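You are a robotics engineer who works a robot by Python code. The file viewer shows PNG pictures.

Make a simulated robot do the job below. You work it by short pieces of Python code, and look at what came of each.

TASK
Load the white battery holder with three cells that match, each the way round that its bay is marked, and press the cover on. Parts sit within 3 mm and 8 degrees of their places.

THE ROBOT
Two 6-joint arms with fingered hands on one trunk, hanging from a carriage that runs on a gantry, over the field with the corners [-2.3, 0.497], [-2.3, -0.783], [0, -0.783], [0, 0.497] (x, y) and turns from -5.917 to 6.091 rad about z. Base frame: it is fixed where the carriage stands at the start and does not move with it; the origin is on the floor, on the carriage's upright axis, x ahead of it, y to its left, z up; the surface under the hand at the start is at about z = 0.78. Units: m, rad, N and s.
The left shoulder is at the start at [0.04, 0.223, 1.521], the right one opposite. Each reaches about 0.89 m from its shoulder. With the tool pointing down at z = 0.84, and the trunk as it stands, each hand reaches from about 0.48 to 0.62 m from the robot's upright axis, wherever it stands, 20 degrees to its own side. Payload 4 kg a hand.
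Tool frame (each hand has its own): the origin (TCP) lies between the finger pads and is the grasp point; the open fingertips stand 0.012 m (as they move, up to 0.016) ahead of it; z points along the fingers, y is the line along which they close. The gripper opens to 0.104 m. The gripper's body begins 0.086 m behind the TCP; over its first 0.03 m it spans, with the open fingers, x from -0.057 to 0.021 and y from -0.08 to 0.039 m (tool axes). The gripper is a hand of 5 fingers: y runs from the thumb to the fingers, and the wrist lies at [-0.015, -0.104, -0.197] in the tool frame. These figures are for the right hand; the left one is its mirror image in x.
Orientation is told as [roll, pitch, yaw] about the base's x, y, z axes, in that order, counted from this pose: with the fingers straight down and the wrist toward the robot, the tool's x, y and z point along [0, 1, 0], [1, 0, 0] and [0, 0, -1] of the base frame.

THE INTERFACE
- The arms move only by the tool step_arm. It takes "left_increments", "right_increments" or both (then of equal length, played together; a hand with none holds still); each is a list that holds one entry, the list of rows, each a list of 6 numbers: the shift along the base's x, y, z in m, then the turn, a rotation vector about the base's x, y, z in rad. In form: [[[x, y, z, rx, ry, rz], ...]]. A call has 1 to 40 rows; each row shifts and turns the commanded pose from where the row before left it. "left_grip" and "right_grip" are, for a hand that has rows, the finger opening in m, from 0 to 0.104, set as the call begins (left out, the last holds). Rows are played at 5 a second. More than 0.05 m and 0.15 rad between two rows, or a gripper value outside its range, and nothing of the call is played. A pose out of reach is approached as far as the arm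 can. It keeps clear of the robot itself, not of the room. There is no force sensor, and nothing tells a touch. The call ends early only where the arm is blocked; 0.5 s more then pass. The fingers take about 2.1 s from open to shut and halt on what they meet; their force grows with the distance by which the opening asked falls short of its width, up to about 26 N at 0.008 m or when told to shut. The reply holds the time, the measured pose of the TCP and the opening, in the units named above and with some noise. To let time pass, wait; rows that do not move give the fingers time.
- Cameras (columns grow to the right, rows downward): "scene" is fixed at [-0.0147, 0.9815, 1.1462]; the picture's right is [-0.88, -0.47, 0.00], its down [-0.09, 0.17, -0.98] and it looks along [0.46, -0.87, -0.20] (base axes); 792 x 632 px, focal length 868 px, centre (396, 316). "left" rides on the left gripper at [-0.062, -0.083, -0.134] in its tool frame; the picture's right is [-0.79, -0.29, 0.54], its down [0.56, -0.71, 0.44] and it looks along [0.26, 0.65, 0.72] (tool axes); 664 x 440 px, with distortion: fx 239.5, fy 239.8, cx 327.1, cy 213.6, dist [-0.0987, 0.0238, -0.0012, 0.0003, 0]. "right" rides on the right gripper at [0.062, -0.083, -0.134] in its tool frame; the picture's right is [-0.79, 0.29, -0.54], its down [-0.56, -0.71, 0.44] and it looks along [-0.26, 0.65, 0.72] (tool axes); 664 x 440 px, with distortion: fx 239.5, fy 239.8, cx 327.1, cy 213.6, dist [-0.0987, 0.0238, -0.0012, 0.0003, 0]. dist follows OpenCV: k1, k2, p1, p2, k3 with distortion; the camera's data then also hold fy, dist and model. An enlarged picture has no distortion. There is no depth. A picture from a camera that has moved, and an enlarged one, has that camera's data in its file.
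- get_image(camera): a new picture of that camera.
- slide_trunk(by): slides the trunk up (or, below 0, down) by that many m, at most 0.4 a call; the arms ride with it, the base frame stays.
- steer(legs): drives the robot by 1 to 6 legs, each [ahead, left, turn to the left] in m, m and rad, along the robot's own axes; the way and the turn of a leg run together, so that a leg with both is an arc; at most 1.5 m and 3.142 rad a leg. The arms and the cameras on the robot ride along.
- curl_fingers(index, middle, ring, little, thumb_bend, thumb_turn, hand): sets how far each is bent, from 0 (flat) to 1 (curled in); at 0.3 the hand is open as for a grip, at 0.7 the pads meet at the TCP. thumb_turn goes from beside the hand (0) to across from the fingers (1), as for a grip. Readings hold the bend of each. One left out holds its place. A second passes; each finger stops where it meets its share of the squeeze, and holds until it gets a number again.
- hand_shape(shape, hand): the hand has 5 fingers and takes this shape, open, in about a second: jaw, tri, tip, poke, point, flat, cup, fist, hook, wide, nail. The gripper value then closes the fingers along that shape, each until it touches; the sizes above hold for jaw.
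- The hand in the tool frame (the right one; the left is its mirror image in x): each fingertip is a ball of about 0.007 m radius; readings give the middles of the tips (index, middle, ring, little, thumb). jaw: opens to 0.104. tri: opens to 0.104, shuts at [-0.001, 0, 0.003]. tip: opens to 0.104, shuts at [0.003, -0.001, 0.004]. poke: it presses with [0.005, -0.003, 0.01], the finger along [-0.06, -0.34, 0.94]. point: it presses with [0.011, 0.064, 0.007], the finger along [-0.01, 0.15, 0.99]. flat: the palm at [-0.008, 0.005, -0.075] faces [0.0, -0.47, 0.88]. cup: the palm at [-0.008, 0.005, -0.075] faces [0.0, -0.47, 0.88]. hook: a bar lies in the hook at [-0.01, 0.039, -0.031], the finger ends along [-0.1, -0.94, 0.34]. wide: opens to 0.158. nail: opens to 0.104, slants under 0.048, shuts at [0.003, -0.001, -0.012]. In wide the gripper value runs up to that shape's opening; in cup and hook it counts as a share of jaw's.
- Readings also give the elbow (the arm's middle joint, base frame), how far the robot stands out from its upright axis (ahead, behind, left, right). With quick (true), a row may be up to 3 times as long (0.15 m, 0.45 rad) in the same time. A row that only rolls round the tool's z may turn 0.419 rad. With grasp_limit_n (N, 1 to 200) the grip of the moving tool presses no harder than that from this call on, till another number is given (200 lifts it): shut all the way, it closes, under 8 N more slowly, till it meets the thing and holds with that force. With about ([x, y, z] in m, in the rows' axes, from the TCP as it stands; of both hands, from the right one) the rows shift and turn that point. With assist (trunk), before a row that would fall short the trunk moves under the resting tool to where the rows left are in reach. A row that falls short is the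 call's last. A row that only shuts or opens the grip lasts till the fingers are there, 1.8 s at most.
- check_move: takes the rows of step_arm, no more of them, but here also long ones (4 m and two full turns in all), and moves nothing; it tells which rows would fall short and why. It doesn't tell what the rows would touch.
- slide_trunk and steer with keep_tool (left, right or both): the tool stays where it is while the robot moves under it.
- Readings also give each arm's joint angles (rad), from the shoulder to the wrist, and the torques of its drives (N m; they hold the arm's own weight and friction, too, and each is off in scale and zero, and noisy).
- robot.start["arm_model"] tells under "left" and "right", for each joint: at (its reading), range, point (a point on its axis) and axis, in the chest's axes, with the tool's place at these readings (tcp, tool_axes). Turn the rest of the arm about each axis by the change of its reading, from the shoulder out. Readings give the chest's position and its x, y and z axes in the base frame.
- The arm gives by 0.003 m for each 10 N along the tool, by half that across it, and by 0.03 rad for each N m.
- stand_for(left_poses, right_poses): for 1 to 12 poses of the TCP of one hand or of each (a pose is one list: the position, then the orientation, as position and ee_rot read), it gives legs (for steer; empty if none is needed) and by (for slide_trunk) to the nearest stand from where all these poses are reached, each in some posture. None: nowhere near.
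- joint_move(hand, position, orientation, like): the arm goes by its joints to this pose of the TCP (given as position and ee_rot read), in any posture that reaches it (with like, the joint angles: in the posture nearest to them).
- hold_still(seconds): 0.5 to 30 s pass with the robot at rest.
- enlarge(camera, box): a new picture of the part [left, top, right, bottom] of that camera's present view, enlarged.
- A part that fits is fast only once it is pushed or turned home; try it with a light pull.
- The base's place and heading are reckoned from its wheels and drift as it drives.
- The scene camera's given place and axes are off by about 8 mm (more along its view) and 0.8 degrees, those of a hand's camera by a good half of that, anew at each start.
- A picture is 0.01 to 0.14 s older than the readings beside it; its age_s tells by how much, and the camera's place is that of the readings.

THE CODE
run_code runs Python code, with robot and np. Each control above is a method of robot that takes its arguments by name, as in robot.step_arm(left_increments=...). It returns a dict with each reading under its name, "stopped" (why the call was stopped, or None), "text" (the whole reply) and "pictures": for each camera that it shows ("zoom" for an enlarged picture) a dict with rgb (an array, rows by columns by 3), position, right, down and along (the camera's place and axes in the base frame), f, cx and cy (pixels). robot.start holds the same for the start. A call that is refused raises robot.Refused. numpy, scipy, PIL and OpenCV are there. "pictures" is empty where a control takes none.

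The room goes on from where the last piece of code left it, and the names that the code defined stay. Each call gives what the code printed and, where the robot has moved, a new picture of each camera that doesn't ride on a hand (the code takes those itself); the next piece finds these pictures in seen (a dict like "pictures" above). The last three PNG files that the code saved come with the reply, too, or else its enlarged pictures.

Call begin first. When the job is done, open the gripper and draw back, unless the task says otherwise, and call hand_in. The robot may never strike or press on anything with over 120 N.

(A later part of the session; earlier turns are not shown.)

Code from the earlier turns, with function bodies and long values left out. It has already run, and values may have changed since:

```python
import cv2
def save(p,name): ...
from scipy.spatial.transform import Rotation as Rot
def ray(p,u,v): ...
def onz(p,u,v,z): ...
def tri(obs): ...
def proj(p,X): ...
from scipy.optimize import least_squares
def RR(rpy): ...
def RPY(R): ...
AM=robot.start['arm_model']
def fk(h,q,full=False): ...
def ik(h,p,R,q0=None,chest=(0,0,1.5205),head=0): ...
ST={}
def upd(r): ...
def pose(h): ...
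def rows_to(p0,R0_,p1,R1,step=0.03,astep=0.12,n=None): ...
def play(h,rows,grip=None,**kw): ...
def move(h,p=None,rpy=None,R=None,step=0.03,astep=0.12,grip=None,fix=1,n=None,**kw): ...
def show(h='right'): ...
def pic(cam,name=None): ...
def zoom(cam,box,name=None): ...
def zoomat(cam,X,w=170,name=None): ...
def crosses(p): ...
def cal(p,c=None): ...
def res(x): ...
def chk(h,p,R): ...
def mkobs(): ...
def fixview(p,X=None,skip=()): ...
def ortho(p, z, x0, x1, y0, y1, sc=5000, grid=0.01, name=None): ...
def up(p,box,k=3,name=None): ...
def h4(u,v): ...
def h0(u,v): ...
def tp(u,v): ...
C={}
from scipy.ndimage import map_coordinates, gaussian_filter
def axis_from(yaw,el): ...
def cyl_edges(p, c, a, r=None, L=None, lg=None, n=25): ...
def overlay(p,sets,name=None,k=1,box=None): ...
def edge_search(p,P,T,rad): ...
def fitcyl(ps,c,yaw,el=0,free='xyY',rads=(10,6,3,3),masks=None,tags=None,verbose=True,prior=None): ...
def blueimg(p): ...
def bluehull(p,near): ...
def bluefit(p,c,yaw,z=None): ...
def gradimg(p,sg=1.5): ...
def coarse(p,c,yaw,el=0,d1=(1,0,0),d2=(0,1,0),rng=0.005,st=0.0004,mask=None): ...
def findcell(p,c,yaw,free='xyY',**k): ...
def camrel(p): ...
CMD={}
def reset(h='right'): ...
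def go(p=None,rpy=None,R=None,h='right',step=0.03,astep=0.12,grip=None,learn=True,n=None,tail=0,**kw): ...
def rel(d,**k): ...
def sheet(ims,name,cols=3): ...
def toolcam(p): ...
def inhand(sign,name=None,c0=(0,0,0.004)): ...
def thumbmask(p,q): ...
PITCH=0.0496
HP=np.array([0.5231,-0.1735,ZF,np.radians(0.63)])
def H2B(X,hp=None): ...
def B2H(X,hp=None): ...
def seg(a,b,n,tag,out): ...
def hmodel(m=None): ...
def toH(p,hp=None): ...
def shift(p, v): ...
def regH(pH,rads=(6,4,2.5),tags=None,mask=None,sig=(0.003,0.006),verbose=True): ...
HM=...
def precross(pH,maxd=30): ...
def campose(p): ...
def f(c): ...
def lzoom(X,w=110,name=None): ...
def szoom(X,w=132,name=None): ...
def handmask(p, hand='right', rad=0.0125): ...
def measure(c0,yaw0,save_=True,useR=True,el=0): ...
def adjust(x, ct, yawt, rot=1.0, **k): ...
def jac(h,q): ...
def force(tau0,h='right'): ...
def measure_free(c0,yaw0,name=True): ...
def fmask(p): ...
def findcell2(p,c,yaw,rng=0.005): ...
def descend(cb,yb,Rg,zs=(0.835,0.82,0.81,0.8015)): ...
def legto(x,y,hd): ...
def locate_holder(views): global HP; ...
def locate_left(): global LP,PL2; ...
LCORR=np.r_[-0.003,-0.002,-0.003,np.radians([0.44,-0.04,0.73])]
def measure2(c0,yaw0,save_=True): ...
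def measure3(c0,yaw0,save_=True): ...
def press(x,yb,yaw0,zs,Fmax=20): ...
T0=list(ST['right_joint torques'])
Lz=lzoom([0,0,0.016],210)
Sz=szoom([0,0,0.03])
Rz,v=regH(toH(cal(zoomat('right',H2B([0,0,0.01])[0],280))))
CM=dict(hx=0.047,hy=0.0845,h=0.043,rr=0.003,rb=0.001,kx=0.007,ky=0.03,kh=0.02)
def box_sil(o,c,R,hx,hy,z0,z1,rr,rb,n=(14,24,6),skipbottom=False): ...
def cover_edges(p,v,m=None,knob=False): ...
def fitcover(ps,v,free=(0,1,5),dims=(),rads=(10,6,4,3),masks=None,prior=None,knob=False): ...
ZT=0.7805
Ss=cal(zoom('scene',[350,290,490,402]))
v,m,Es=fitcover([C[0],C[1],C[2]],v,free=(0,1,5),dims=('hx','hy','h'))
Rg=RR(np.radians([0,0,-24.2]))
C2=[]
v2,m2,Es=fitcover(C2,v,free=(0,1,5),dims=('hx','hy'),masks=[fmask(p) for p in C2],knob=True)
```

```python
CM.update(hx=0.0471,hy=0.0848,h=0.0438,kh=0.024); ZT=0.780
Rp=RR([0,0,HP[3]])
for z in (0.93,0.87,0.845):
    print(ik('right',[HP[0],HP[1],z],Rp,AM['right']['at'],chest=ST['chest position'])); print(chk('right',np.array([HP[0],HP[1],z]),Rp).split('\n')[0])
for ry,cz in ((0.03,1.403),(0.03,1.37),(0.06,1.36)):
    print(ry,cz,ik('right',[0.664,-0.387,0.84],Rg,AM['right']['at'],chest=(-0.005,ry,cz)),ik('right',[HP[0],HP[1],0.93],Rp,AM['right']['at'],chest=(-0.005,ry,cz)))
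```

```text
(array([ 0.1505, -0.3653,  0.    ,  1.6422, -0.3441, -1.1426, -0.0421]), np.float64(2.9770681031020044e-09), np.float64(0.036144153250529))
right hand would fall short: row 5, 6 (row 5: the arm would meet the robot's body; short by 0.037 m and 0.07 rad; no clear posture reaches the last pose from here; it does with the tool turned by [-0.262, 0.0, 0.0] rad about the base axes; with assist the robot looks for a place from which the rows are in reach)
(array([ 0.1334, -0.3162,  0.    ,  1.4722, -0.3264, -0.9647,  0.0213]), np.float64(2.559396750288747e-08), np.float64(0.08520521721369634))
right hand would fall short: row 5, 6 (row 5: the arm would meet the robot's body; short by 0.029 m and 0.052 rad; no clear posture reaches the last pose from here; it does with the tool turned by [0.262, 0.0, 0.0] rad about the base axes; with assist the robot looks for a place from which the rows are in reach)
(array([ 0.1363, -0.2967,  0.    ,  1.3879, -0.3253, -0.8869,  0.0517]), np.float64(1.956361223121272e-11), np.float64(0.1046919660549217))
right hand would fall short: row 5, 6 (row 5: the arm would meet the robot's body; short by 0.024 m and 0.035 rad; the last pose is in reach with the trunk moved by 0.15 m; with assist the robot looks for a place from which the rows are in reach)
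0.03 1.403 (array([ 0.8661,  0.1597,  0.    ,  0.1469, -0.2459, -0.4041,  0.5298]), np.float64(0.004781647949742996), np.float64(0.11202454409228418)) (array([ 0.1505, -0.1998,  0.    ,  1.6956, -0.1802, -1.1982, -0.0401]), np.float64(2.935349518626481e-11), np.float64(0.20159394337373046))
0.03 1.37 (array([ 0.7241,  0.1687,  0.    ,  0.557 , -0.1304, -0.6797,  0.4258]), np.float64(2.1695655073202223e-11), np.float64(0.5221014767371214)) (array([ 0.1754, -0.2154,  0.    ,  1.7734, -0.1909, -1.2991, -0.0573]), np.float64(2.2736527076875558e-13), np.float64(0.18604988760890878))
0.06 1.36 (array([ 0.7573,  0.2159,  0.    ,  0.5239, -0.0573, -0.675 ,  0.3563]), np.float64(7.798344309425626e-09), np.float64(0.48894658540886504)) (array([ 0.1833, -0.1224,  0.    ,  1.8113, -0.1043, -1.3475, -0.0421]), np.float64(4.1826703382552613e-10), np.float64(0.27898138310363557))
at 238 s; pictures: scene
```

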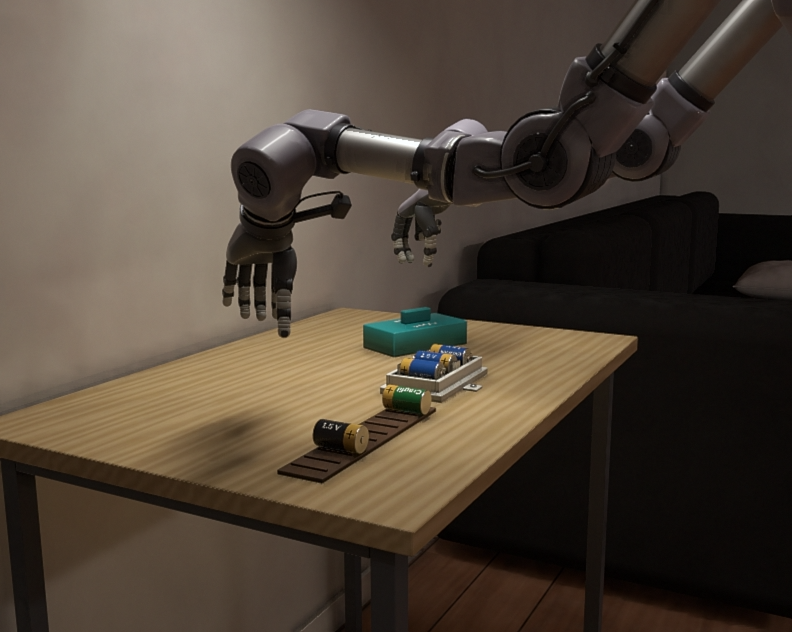

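```python
v=np.array([0.664,-0.3867,ZT,0,0,np.radians(-24.25)]); Rg=RR(np.radians([0,0,-24.25]))
gp=v[:3]+Rg@np.array([0.0008,0,0])
ims=[]
for z in (0.90,0.875,0.858,0.8395):
    go([gp[0],gp[1],z],R=Rg,step=0.012)
    p=cal(zoomat('right',[v[0],v[1],0.82],400)); vv,mm,E=fitcover([p],v,free=(0,1,5),masks=[fmask(p)]); ims.append(overlay(p,E))
    if np.linalg.norm(vv[:2]-v[:2])>0.004: print('check');break
sheet(ims,'a.png',2); Z=zoom('scene',[350,270,482,375],'b.png'); show()
```

```text
go [ 0.6643 -0.386   0.9   ] err mm [-0.8 -1.2 -0.2] deg [-0.1  0.   0.1] gap 0.0441
cover [ 0.664  -0.3868  0.78  ] [  0.     0.   -24.23] {} med 0.26
go [ 0.6643 -0.386   0.875 ] err mm [-1.8  0.2  1.1] deg [-0.1  0.   0.1] gap 0.0441
cover [ 0.6643 -0.386   0.78  ] [  0.     0.   -24.06] {} med 0.28
go [ 0.6643 -0.386   0.858 ] err mm [-1.4  0.2 -0.7] deg [-0.1  0.   0.1] gap 0.0441
cover [ 0.6647 -0.3869  0.78  ] [  0.    0.  -24.2] {} med 0.31
go [ 0.6643 -0.386   0.8395] err mm [ 0.6  0.6 -0.6] deg [-0.1  0.   0.1] gap 0.0441
cover [ 0.6642 -0.387   0.78  ] [  0.     0.   -24.19] {} med 0.27
right [ 0.6649 -0.3854  0.8389] [ -0.1   0.  -24.2] gap 0.0441 q [0.735, 0.072, 0.0, 0.41, -0.342, -0.569, 0.627] chest [-0.0049, -0.0291, 1.4031] base [-0.0063, -0.0286, 0.001]
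at 241 s; pictures: scene, a.png, b.png
```

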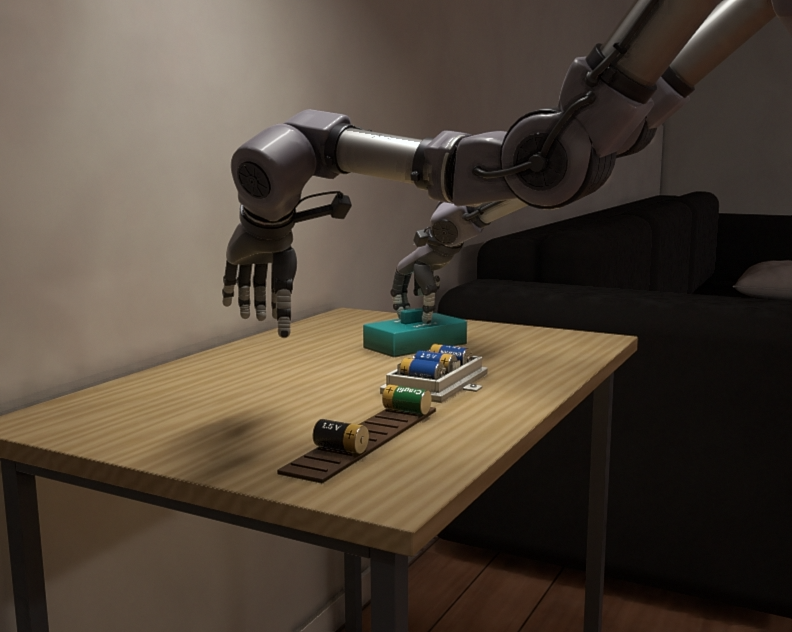

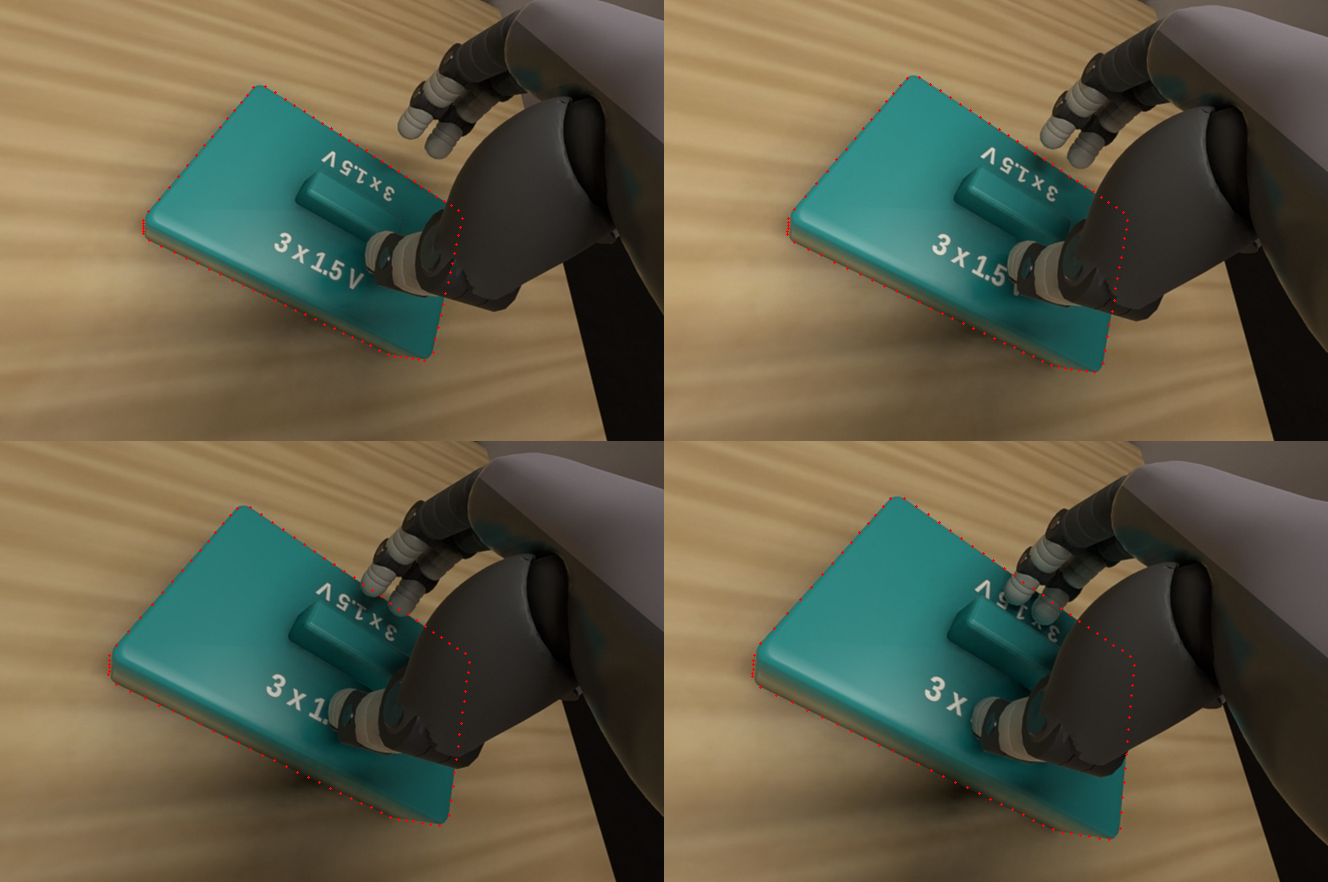

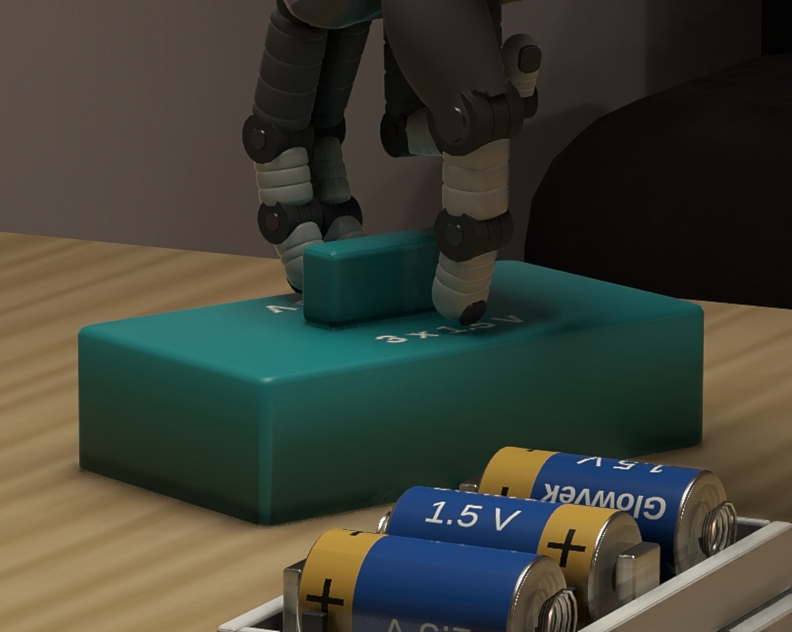

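```python
r=play('right',[[0.]*6],grip=0.0,grasp_limit_n=16); r=play('right',[[0.]*6]*4)
print(r['right_finger_gap'],r['right_fingertips'])
rel([0,0,0.02],step=0.005)
Z=zoom('scene',[350,270,482,375],'b.png')
print(ST['right_finger_gap'],ST['right_fingertips'])
p=cal(zoomat('right',[v[0],v[1],0.84],400)); vv,mm,E=fitcover([p],v+[0,0,0.02,0,0,0],free=range(6),masks=[fmask(p)],prior=[.002,.002,.001,.03,.03,.03]); overlay(p,E,'a.png',k=1.5)
```

```text
0.0085 [[0.0068, 0.0131, 0.0039], [-0.0095, 0.0129, 0.0031], [-0.0271, -0.0061, -0.0642], [-0.0422, -0.0081, -0.0687], [-0.0006, -0.0126, 0.003]]
go [ 0.6644 -0.3859  0.8594] err mm [-0.5  1.7 -0.8] deg [-0.1  0.   0.1] gap 0.0085
0.0085 [[0.0068, 0.0131, 0.0039], [-0.0095, 0.0129, 0.0031], [-0.027, -0.0052, -0.0652], [-0.0428, -0.0078, -0.07], [-0.0006, -0.0126, 0.003]]
cover [ 0.6629 -0.3867  0.8012] [ -0.18   2.9  -24.29] {} med 0.29
at 246 s; pictures: scene, b.png, a.png
```

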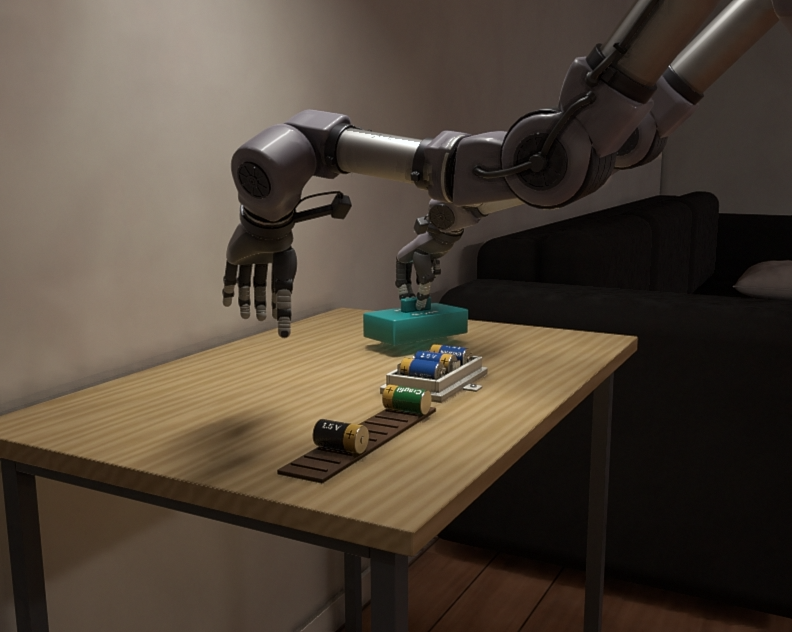

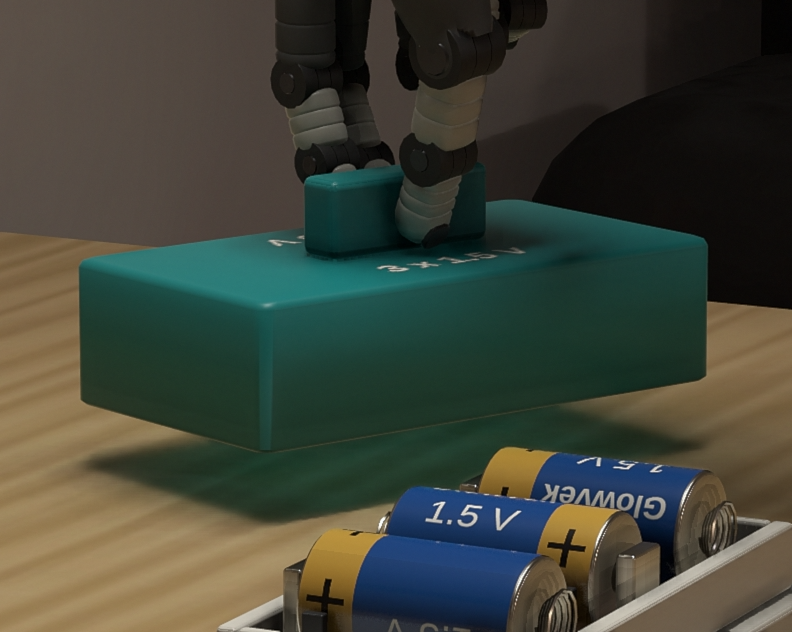

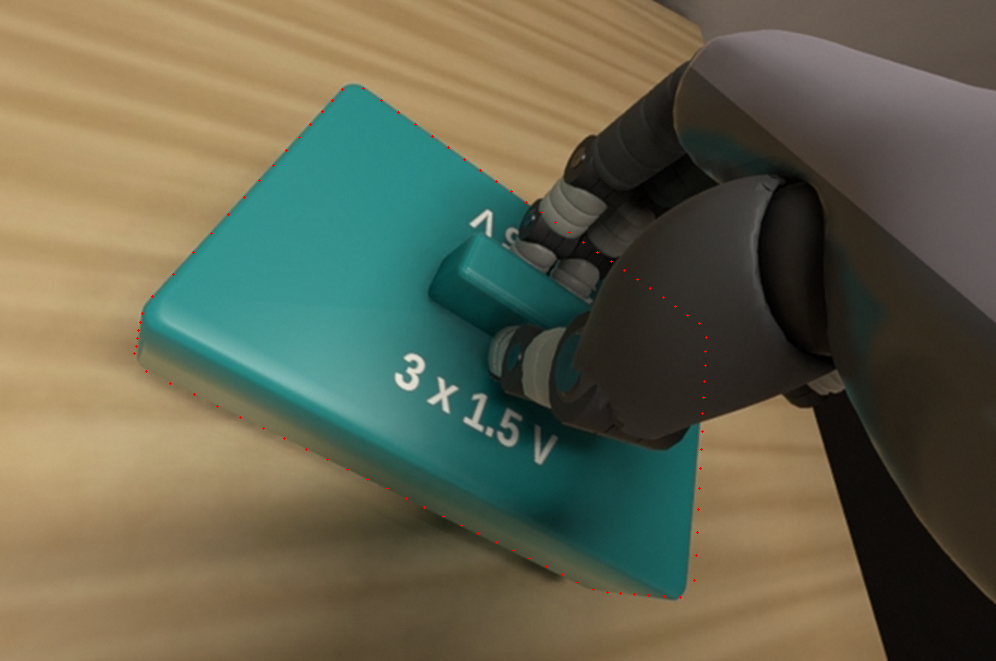

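```python
go([0.64,-0.385,0.93],step=0.015)
go([0.57,-0.40,0.935],R=RR([0,0,HP[3]]),step=0.015,astep=0.07)
r=upd(robot.steer(legs=[legto(-0.005,0.055,0)])); reset(); reset('left'); show(); show('left')
for z in (0.93,0.85): print(chk('right',np.array([HP[0],HP[1],z]),RR([0,0,HP[3]])).split('\n')[0])
RH=locate_holder([[0.53,-0.34,0.935],[0.51,-0.33,0.93],[0.52,-0.325,0.925]])
overlay(RH,[hmodel()[0]],'b.png',k=1.3)
locate_left()
```

```text
go [ 0.64  -0.385  0.93 ] err mm [-1.8  0.7 -0.1] deg [-0.2  0.  -0. ] gap 0.0085
go [ 0.57  -0.4    0.935] err mm [-0.5  1.  -0.8] deg [ 0.1  0.1 -0.3] gap 0.0085
right [ 0.5704 -0.3169  0.9335] [0.1 0.1 0.8] gap 0.0083 q [0.288, 0.262, 0.0, 1.506, 0.281, -1.152, -0.033] chest [-0.0026, 0.0537, 1.4027] base [-0.0015, 0.0528, 0.002]
left [0.6232 0.1814 0.9197] [ -0.2  -0.1 -45.1] gap 0.1036 q [0.559, -0.131, 0.0, 1.152, 0.332, -1.236, -0.777] chest [-0.0026, 0.0537, 1.4027] base [-0.0015, 0.0528, 0.002]
every row is in reach
every row is in reach
go [ 0.53  -0.34   0.935] err mm [-0.1 -1.9  1.1] deg [0. 0. 0.] gap 0.0083
regH [-3.8 -0.6 11.6] [-6.34 -0.59 -0.8 ] med 0.55
go [ 0.51 -0.33  0.93] err mm [ 0.3 -0.2 -2.5] deg [ 0.  -0.1 -0. ] gap 0.0083
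regH [ 2.   2.9 -1.2] [-0.35  0.27 -0.01] med 0.27
go [ 0.52  -0.325  0.925] err mm [ 0.  -0.9 -0.4] deg [ 0.1  0.2 -0. ] gap 0.0083
regH [ 2.3 -0.1 -0.6] [0.62 0.26 0.28] med 0.35
[[ 0.5276 -0.1706  0.7857  0.0277]
 [ 0.5221 -0.1755  0.7983  0.0134]
 [ 0.5217 -0.1724  0.7977  0.0083]]
HP [ 0.5238 -0.1728  0.7939  0.0165]
regH [-1.7  6.5  0.8] [ 0.11 -0.64  0.68] med 0.51
[-0.015   0.3726  0.2612]
at 253 s; pictures: scene, b.png, a.png
```

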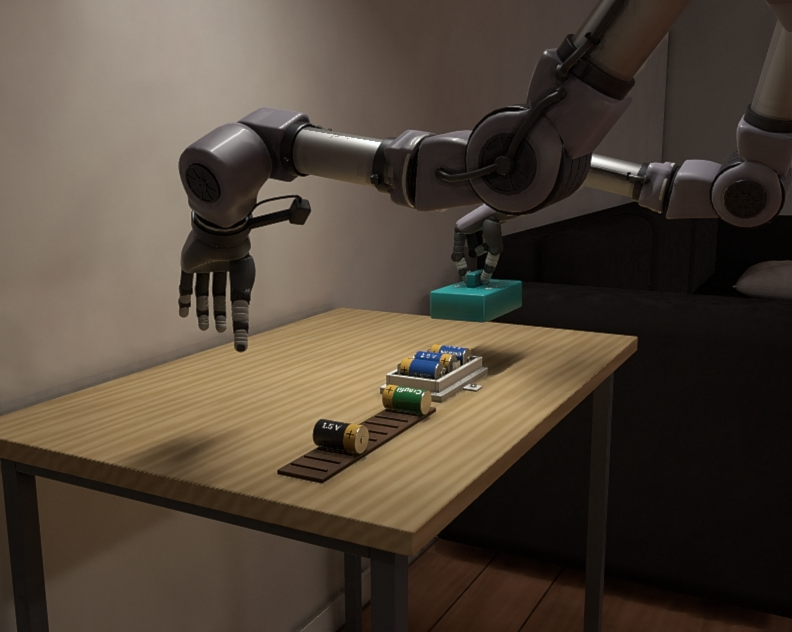

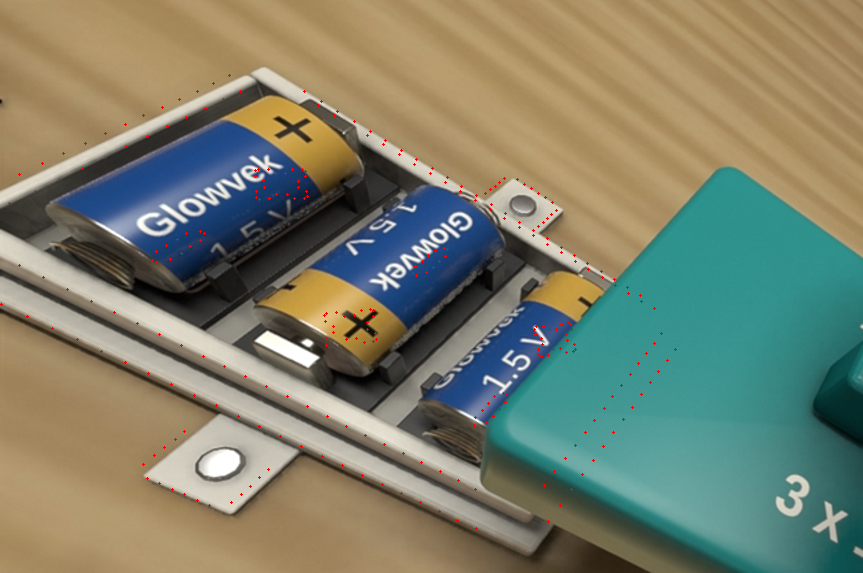

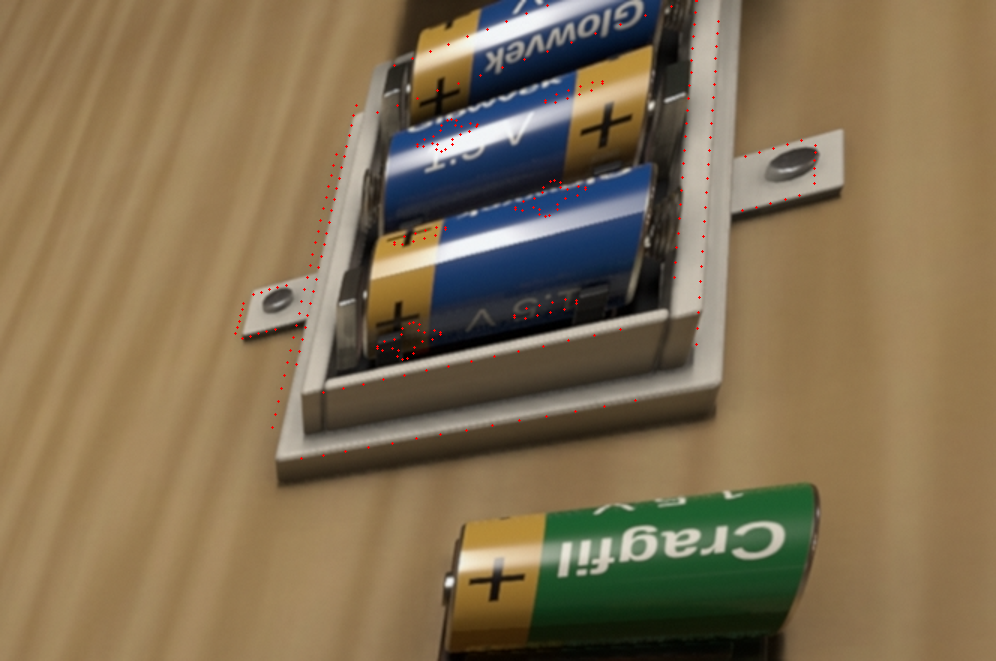

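```python
HP=np.array([0.524,-0.1725,0.7971,0.0132])
pl=np.array([0.61,0.15,0.91]);Rl=RR(np.radians([0,0,-72]))
print(chk('left',pl,Rl).split('\n')[0])
go(pl,R=Rl,h='left')
def regH2(pH,tags,mask=None,rng=0.008,sig=(0.003,0.004),rads=(5,3,2.5),keep=None):
    P,T,G=hmodel(); sel=np.array([any(g.startswith(t) for t in tags) for g in G])
    if keep is not None: sel&=keep(P)
    P,T=P[sel],T[sel]
    gx,gy=gradimg(pH,1.2); uv=proj(pH,P);tt=proj(pH,P+T*1e-4)-uv;tt/=np.linalg.norm(tt,axis=1)[:,None];nn=np.stack([-tt[:,1],tt[:,0]],1)
    vd=-pH['position']/np.linalg.norm(pH['position']);e1=np.cross(vd,[0,0,1]);e1/=np.linalg.norm(e1);e2=np.cross(vd,e1)
    best=(-1,None)
    for a in np.arange(-rng,rng+1e-9,0.0004):
        for b in np.arange(-rng,rng+1e-9,0.0004):
            d=a*e1+b*e2;q=proj(pH,P-d);u=np.round(q[:,0]).astype(int);w=np.round(q[:,1]).astype(int)
            ok=(u>=0)&(u<gx.shape[1])&(w>=0)&(w<gx.shape[0])
            if mask is not None: ok&=mask(q)>0
            g=np.linalg.norm(gx[w[ok],u[ok]]*nn[ok,:1]+gy[w[ok],u[ok]]*nn[ok,1:],axis=1)
            sc=np.sqrt(g).sum()
            if sc>best[0]:best=(sc,d)
    v=np.r_[best[1],0,0,0]
    for rad in rads:
        e,nn,wt=edge_search(shift(pH,v),P,T,rad)
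        if mask is not None: wt=wt*mask(e)
        f=lambda v: np.r_[np.sum((proj(shift(pH,v),P)-e)*nn,1)*wt,v[:3]/sig[0],v[3:]/sig[1]]
        s_=least_squares(f,v,loss='cauchy',f_scale=0.7,x_scale=0.001);v=s_.x
    print('regH2',(v[:3]*1000).round(1),np.degrees(v[3:]).round(2))
    return shift(pH,v),P
PL2=cal(zoomat('left',H2B([0,0.02,0])[0],150))
LH,Pm=regH2(shift(toH(PL2),LCORR),['wx','wy1','bx','by1','tab'])
overlay(LH,[Pm],'a.png',k=1.6); print(LH['position'])
```

```text
every row is in reach
go [0.61 0.15 0.91] err mm [-0.6 -0.6 -0.6] deg [-0.1  0.2  0. ] gap 0.1036
regH2 [ 0.9  2.8 -1.5] [-0.06 -0.1   0.24]
[-0.0025  0.3817  0.2452]
at 255 s; pictures: scene, a.png
```

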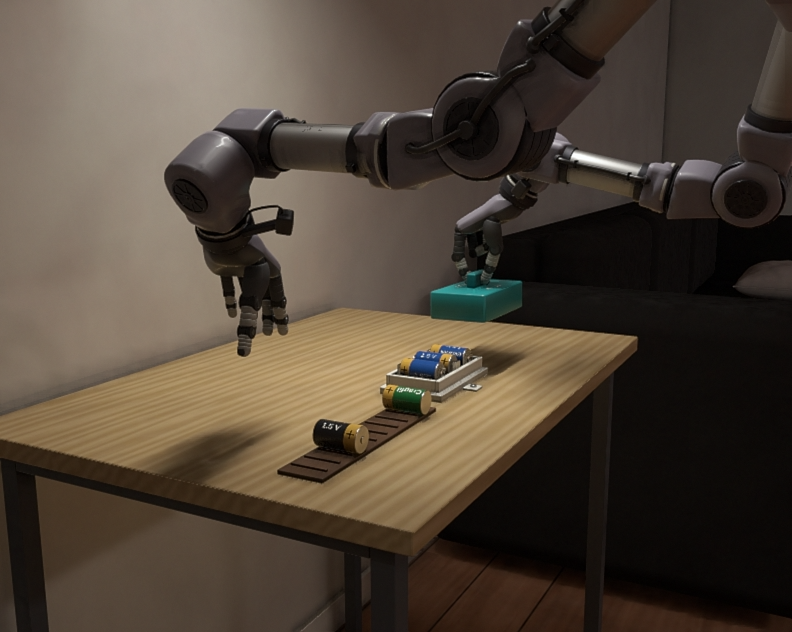

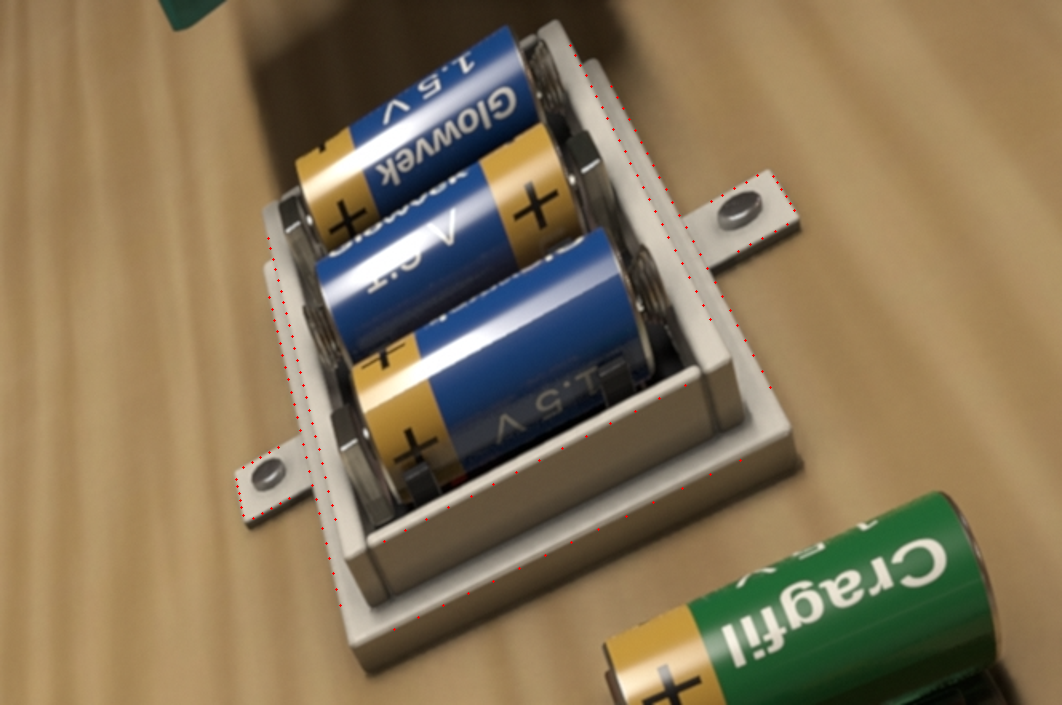

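```python
LP=campose(LH)
Rp=RR([0,0,HP[3]])
go(H2B([0.001,0.0008,0.0595+0.07])[0],R=Rp,step=0.02)
go(H2B([0.001,0.0008,0.0595+0.045])[0],R=Rp,step=0.008)
def covermask(p):
    hm=handmask(p,rad=0.014)
    return hm
def teal(p):
    im=p['rgb'].astype(float); t=((im[...,1]>1.25*im[...,0])&(im[...,2]>1.15*im[...,0])&(im[...,1]>0.85*im[...,2])).astype(np.uint8)
    return t
def mcover(v,useR=False,prior=(.003,.003,.003,.02,.02,.02)):
    Lz=lzoom([0,0.03,0.03],130); Sz=szoom([0,0,0.035],140)
    Rz=toH(cal(zoomat('right',H2B([-0.02,0,0.03])[0],420)))
    ps=[Lz,Sz]+([Rz] if useR else []); ms=[covermask(p) for p in ps]
    v,m,E=fitcover(ps,v,free=range(6),masks=ms,prior=prior,rads=(12,8,5,3))
    overlay(Lz,[E[0]],'a.png',k=1.5);overlay(Sz,[E[1]],'b.png',k=1.3)
    P_,T_,G_=cover_edges(Rz,v);overlay(Rz,[P_[G_>0],hmodel()[0]],'c.png',k=1.5)
    return v,Rz
vc,Rz=mcover([0,0,0.045,0,0.02,0])
```

```text
go [ 0.525  -0.1717  0.9266] err mm [ 0.7  0.7 -0.2] deg [0.1 0.1 0. ] gap 0.0085
go [ 0.525  -0.1717  0.9016] err mm [-1.8  0.7 -0.1] deg [0.1 0.2 0. ] gap 0.0085
cover [-0.0015  0.0042  0.0472] [ 0.25  1.25 -0.93] {} med 0.38
at 258 s; pictures: scene, a.png, b.png, c.png
```

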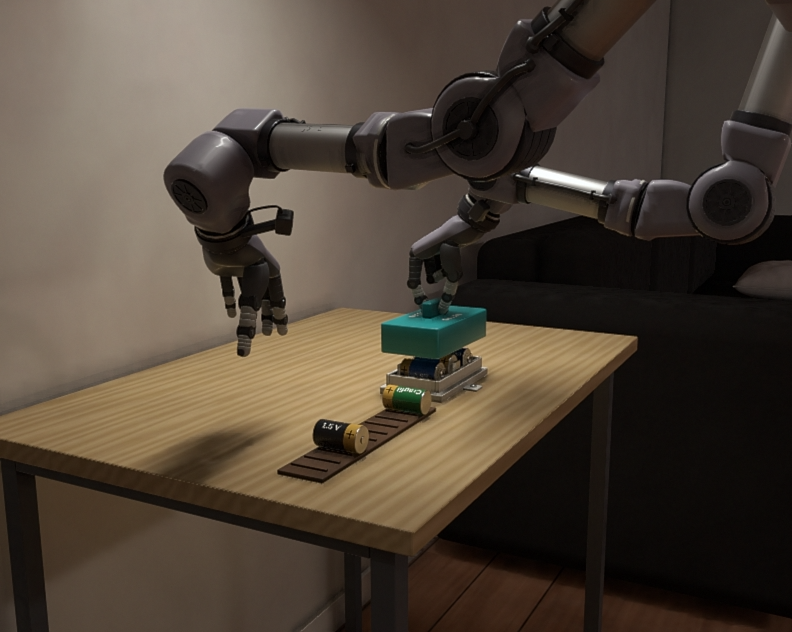

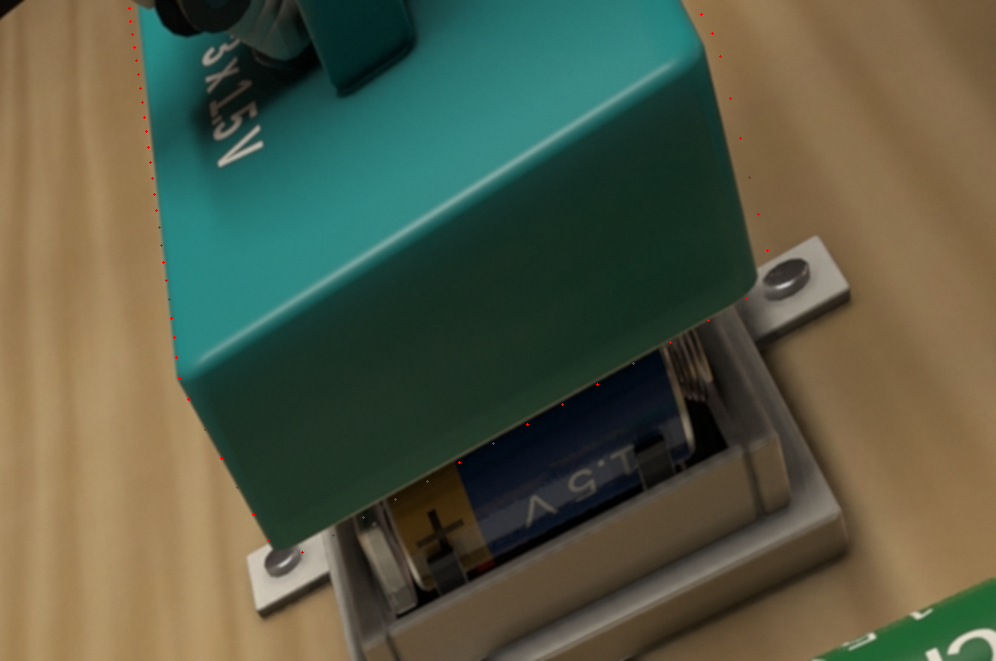

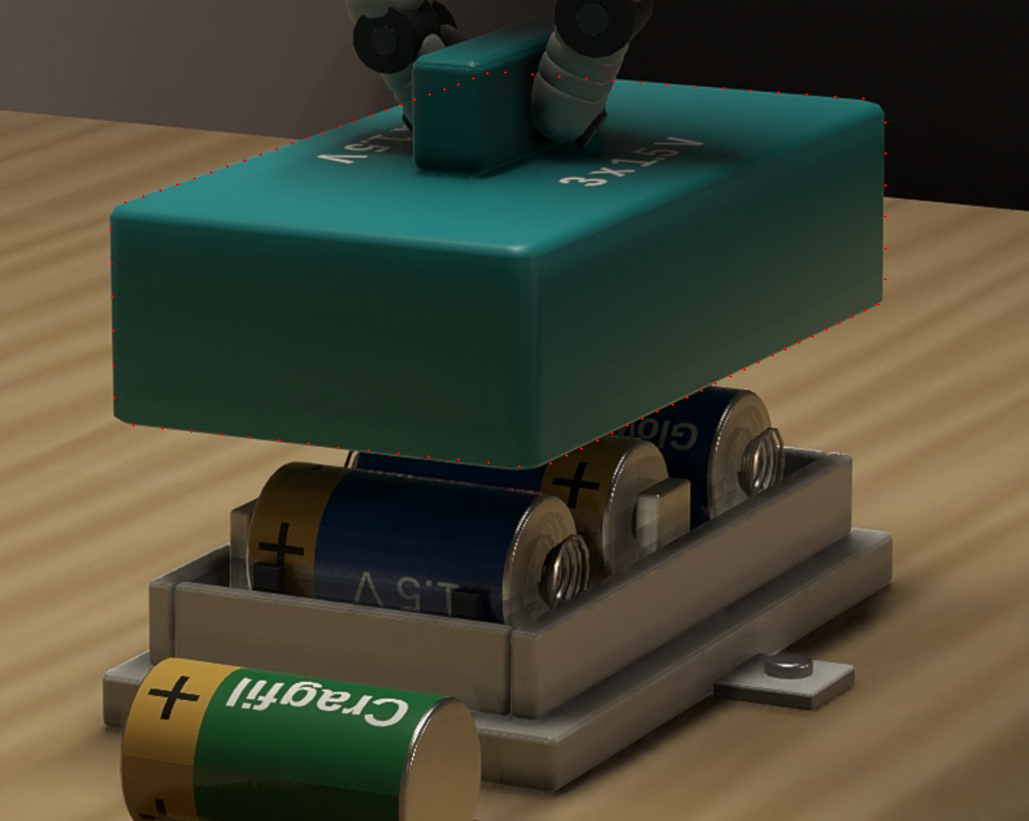

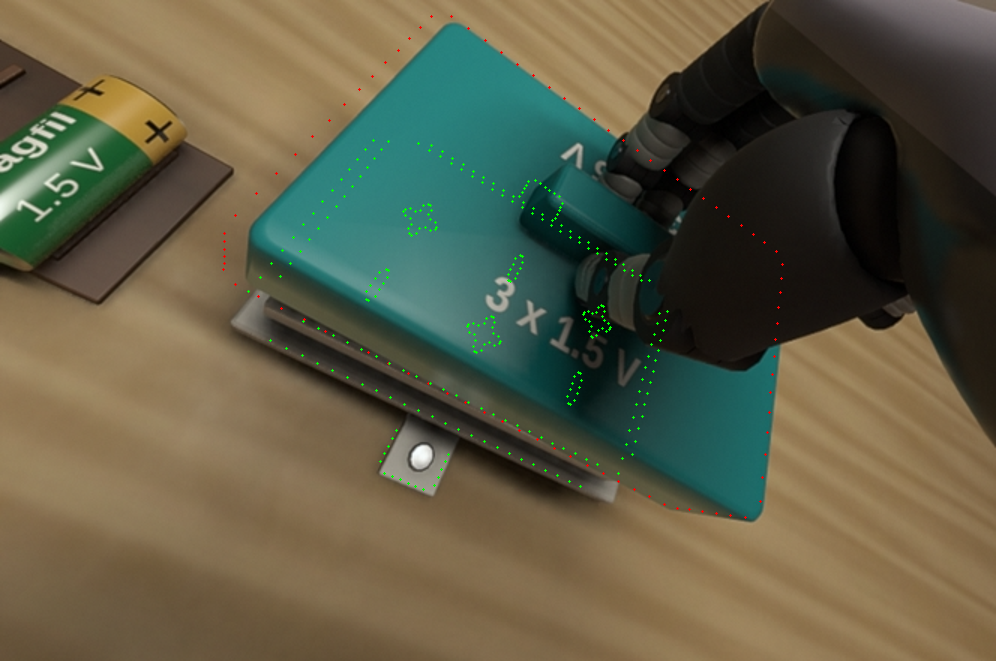

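```python
def tealimg(p):
    im=gaussian_filter(p['rgb'].astype(float),(0.6,0.6,0))
    t=(im[...,1]-im[...,0])/(im[...,1]+im[...,0]+6)
    q=dict(p); q['rgb']=np.repeat((np.exp(np.clip(t,-0.05,0.12)*9)*60)[...,None],3,2); return q
def nearkeep(P): return (P[:,0]<-0.045)
def mcover(v,prior=(.003,.003,.003,.02,.02,.02),rads=(20,12,8,5,3)):
    Lz=lzoom([0,0.02,0.04],170); Sz=szoom([0,0,0.035],140)
    Rz=toH(cal(zoomat('right',H2B([-0.02,0,0.03])[0],400)))
    tm=cv2.dilate(teal(Rz),np.ones((5,5),np.uint8))
    Rz,Pm=regH2(Rz,['bx-1','tab'],keep=nearkeep,rng=0.004,sig=(0.0015,0.002))
    ps=[Lz,Sz,Rz]; ms=[covermask(p) for p in ps]
    v,m,E=fitcover([tealimg(p) for p in ps],v,free=range(6),masks=ms,prior=prior,rads=rads)
    overlay(Lz,[E[0],hmodel()[0][[g[0]=='b' or g=='tab' for g in hmodel()[2]]]],'a.png',k=1.5);overlay(Sz,[E[1]],'b.png',k=1.3)
    overlay(Rz,[E[2],Pm],'c.png',k=1.5)
    return v
vc=mcover([0,0,0.045,0,0.02,0])
```

```text
regH2 [1.  3.9 9.7] [-0.    0.    0.07]
cover [-0.0007  0.0021  0.0471] [-0.01  1.14 -1.37] {} med 0.53
at 258 s; pictures: a.png, b.png, c.png
```

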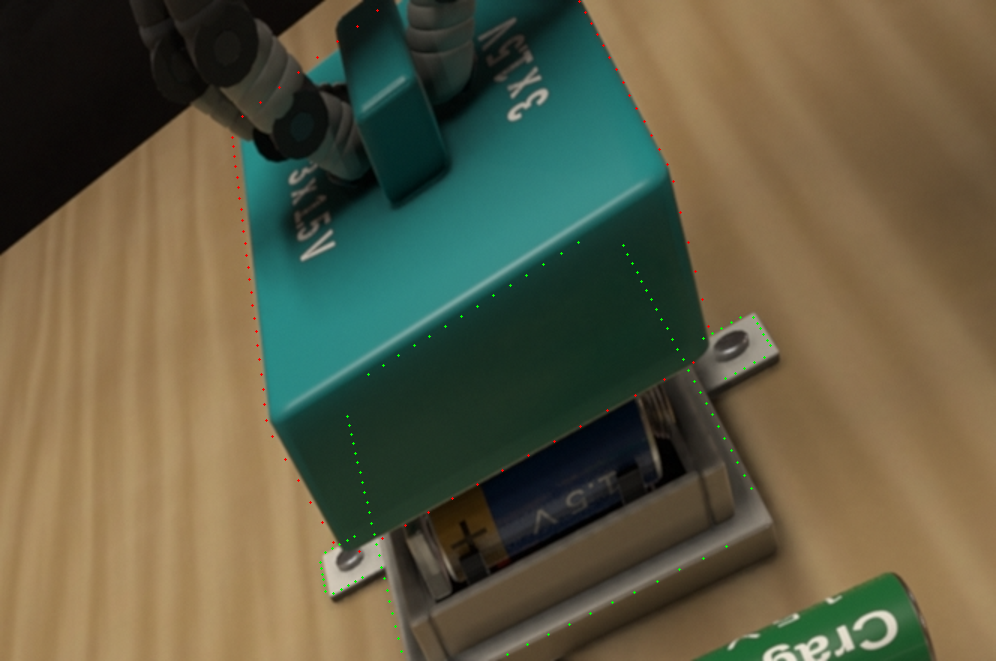

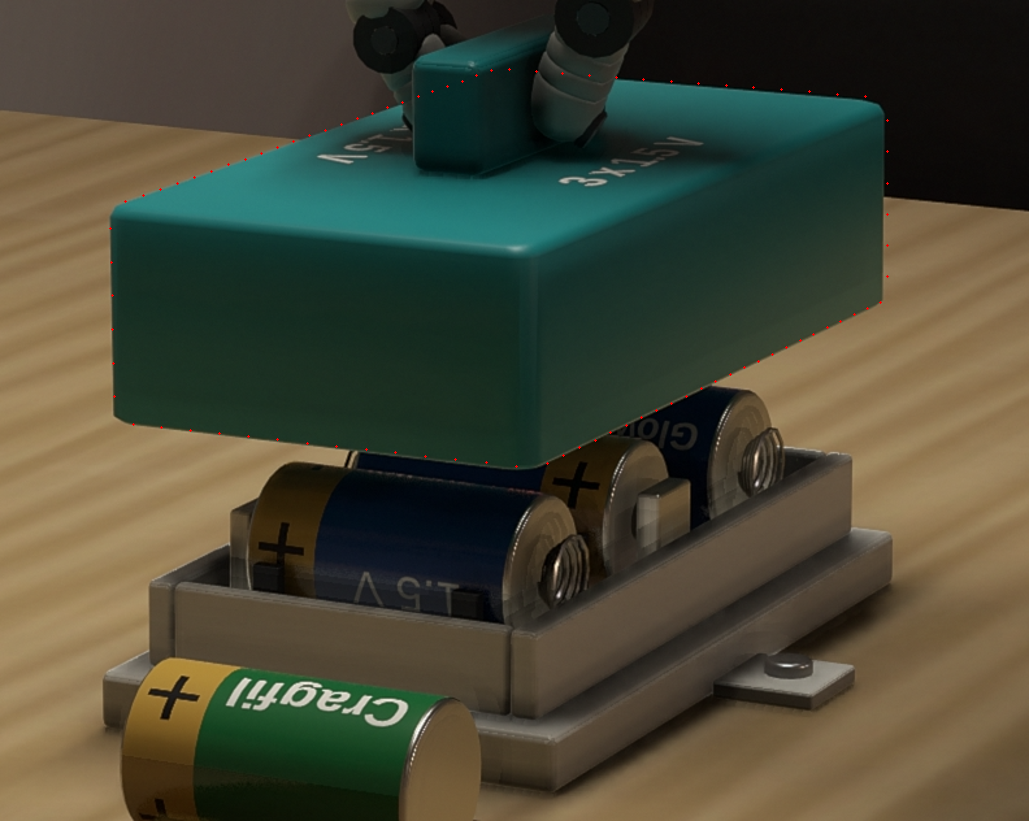

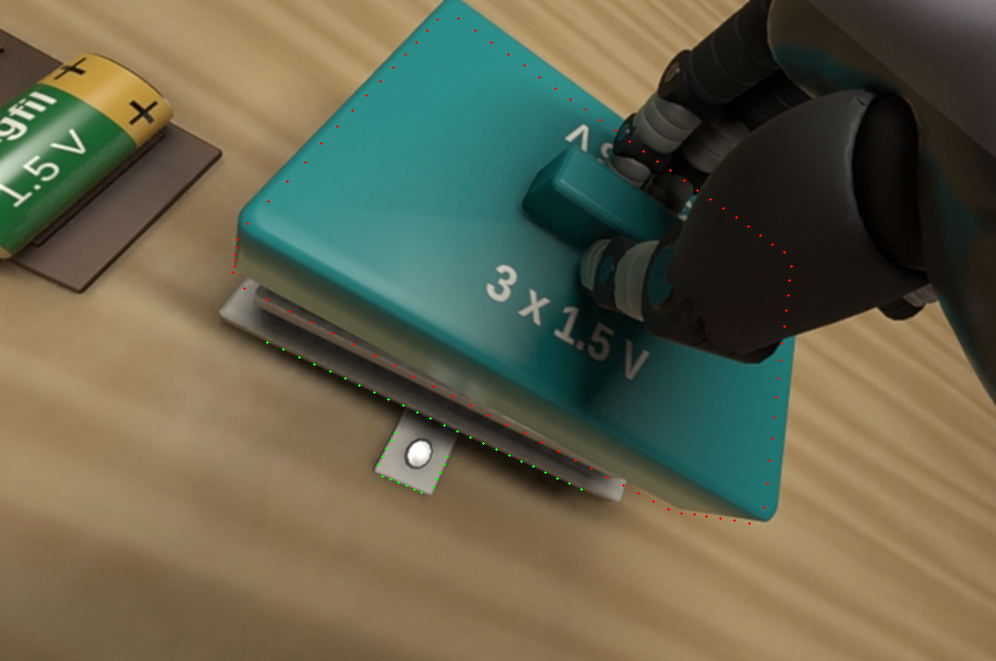

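```python
def rob(r,s=0.8): return np.sign(r)*s*np.sqrt(np.log1p((r/s)**2))
def regH3(pH,P,T,sig=(0.001,0.002),rads=(6,4,3),mask=None,v=None):
    v=np.zeros(6) if v is None else v
    for rad in rads:
        e,nn,wt=edge_search(shift(pH,v),P,T,rad)
        if mask is not None: wt=wt*mask(e)
        f=lambda v: np.r_[rob(np.sum((proj(shift(pH,v),P)-e)*nn,1))*wt,v[:3]/sig[0],v[3:]/sig[1]]
        v=least_squares(f,v,x_scale=0.001).x
    print('regH3',(v[:3]*1000).round(1),np.degrees(v[3:]).round(2))
    return shift(pH,v)
o=[];bx,by,bz=HM['bx'],HM['by'],HM['bz'];tx,ty,tz=HM['tx'],HM['ty'],HM['tz']
seg([-bx,-by,bz],[-bx,by,bz],20,'',o);seg([-tx,-ty,tz],[-tx,ty,tz],6,'',o)
for s_ in(1,-1): seg([-tx,s_*ty,tz],[-tx+0.016,s_*ty,tz],5,'',o); seg([-bx,s_*by,bz],[-bx+0.007,s_*by,bz],5,'',o)
PN=np.array([a for a,b,c in o]);TN=np.array([b for a,b,c in o])
def movecover(vc,vt,step=0.004,rot=1.0):
    Rz=Rot.from_euler('z',HP[3]).as_matrix()
    Rc=Rot.from_euler('xyz',vc[3:]).as_matrix();Rt=Rot.from_euler('xyz',vt[3:]).as_matrix()
    Rd=Rot.from_rotvec(Rz@Rot.from_matrix(Rt@Rc.T).as_rotvec()*rot).as_matrix();C_=CMD['right']
    return go(H2B(vt[:3])[0]+Rd@(C_['p']-H2B(vc[:3])[0]),R=Rd@C_['R'],step=step,learn=False,tail=1)
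def mcover(v,prior=(.003,.003,.003,.02,.02,.02),rads=(12,8,5,3),dims=()):
    Lz=lzoom([0,0.02,0.025],160); Sz=szoom([0,0,0.03],135)
    Rz=toH(cal(zoomat('right',H2B([-0.02,0,0.02])[0],420)))
    Rz=regH3(Rz,PN,TN)
    ps=[Lz,Sz,Rz]; ms=[covermask(p) for p in ps]
    v,m,E=fitcover([tealimg(Lz),tealimg(Sz),Rz],v,free=range(6),masks=ms,prior=prior,rads=rads,dims=dims)
    overlay(Lz,[E[0],hmodel()[0][[g in('bx1','bx-1','by1','tab') for g in hmodel()[2]]]],'a.png',k=1.5);overlay(Sz,[E[1]],'b.png',k=1.3)
    overlay(Rz,[E[2],PN],'c.png',k=1.5)
    return v
T0=list(ST['right_joint torques'])
movecover(np.array([-0.0007,0.001,0.0465,0,np.radians(1.15),np.radians(-0.7)]),np.array([0,0,0.019,0,0,0]))
print(force(T0))
vc=mcover([0,0,0.019,0,0,0],dims=('hx','hy','h'))
```

```text
go [ 0.5242 -0.1726  0.8741] err mm [ 0.5 -0.  -0.1] deg [ 0.3  0.1 -0.4] gap 0.0085
[ 3.4565 -0.9374 -1.9555]
regH3 [ 1.5 -0.1  0.7] [0.01 0.01 0.08]
cover [0.0001 0.0026 0.0206] [-0.26 -0.27 -0.82] {'hx': 0.0464, 'hy': 0.0823, 'h': 0.0438} med 0.67
at 260 s; pictures: scene, a.png, b.png, c.png
```

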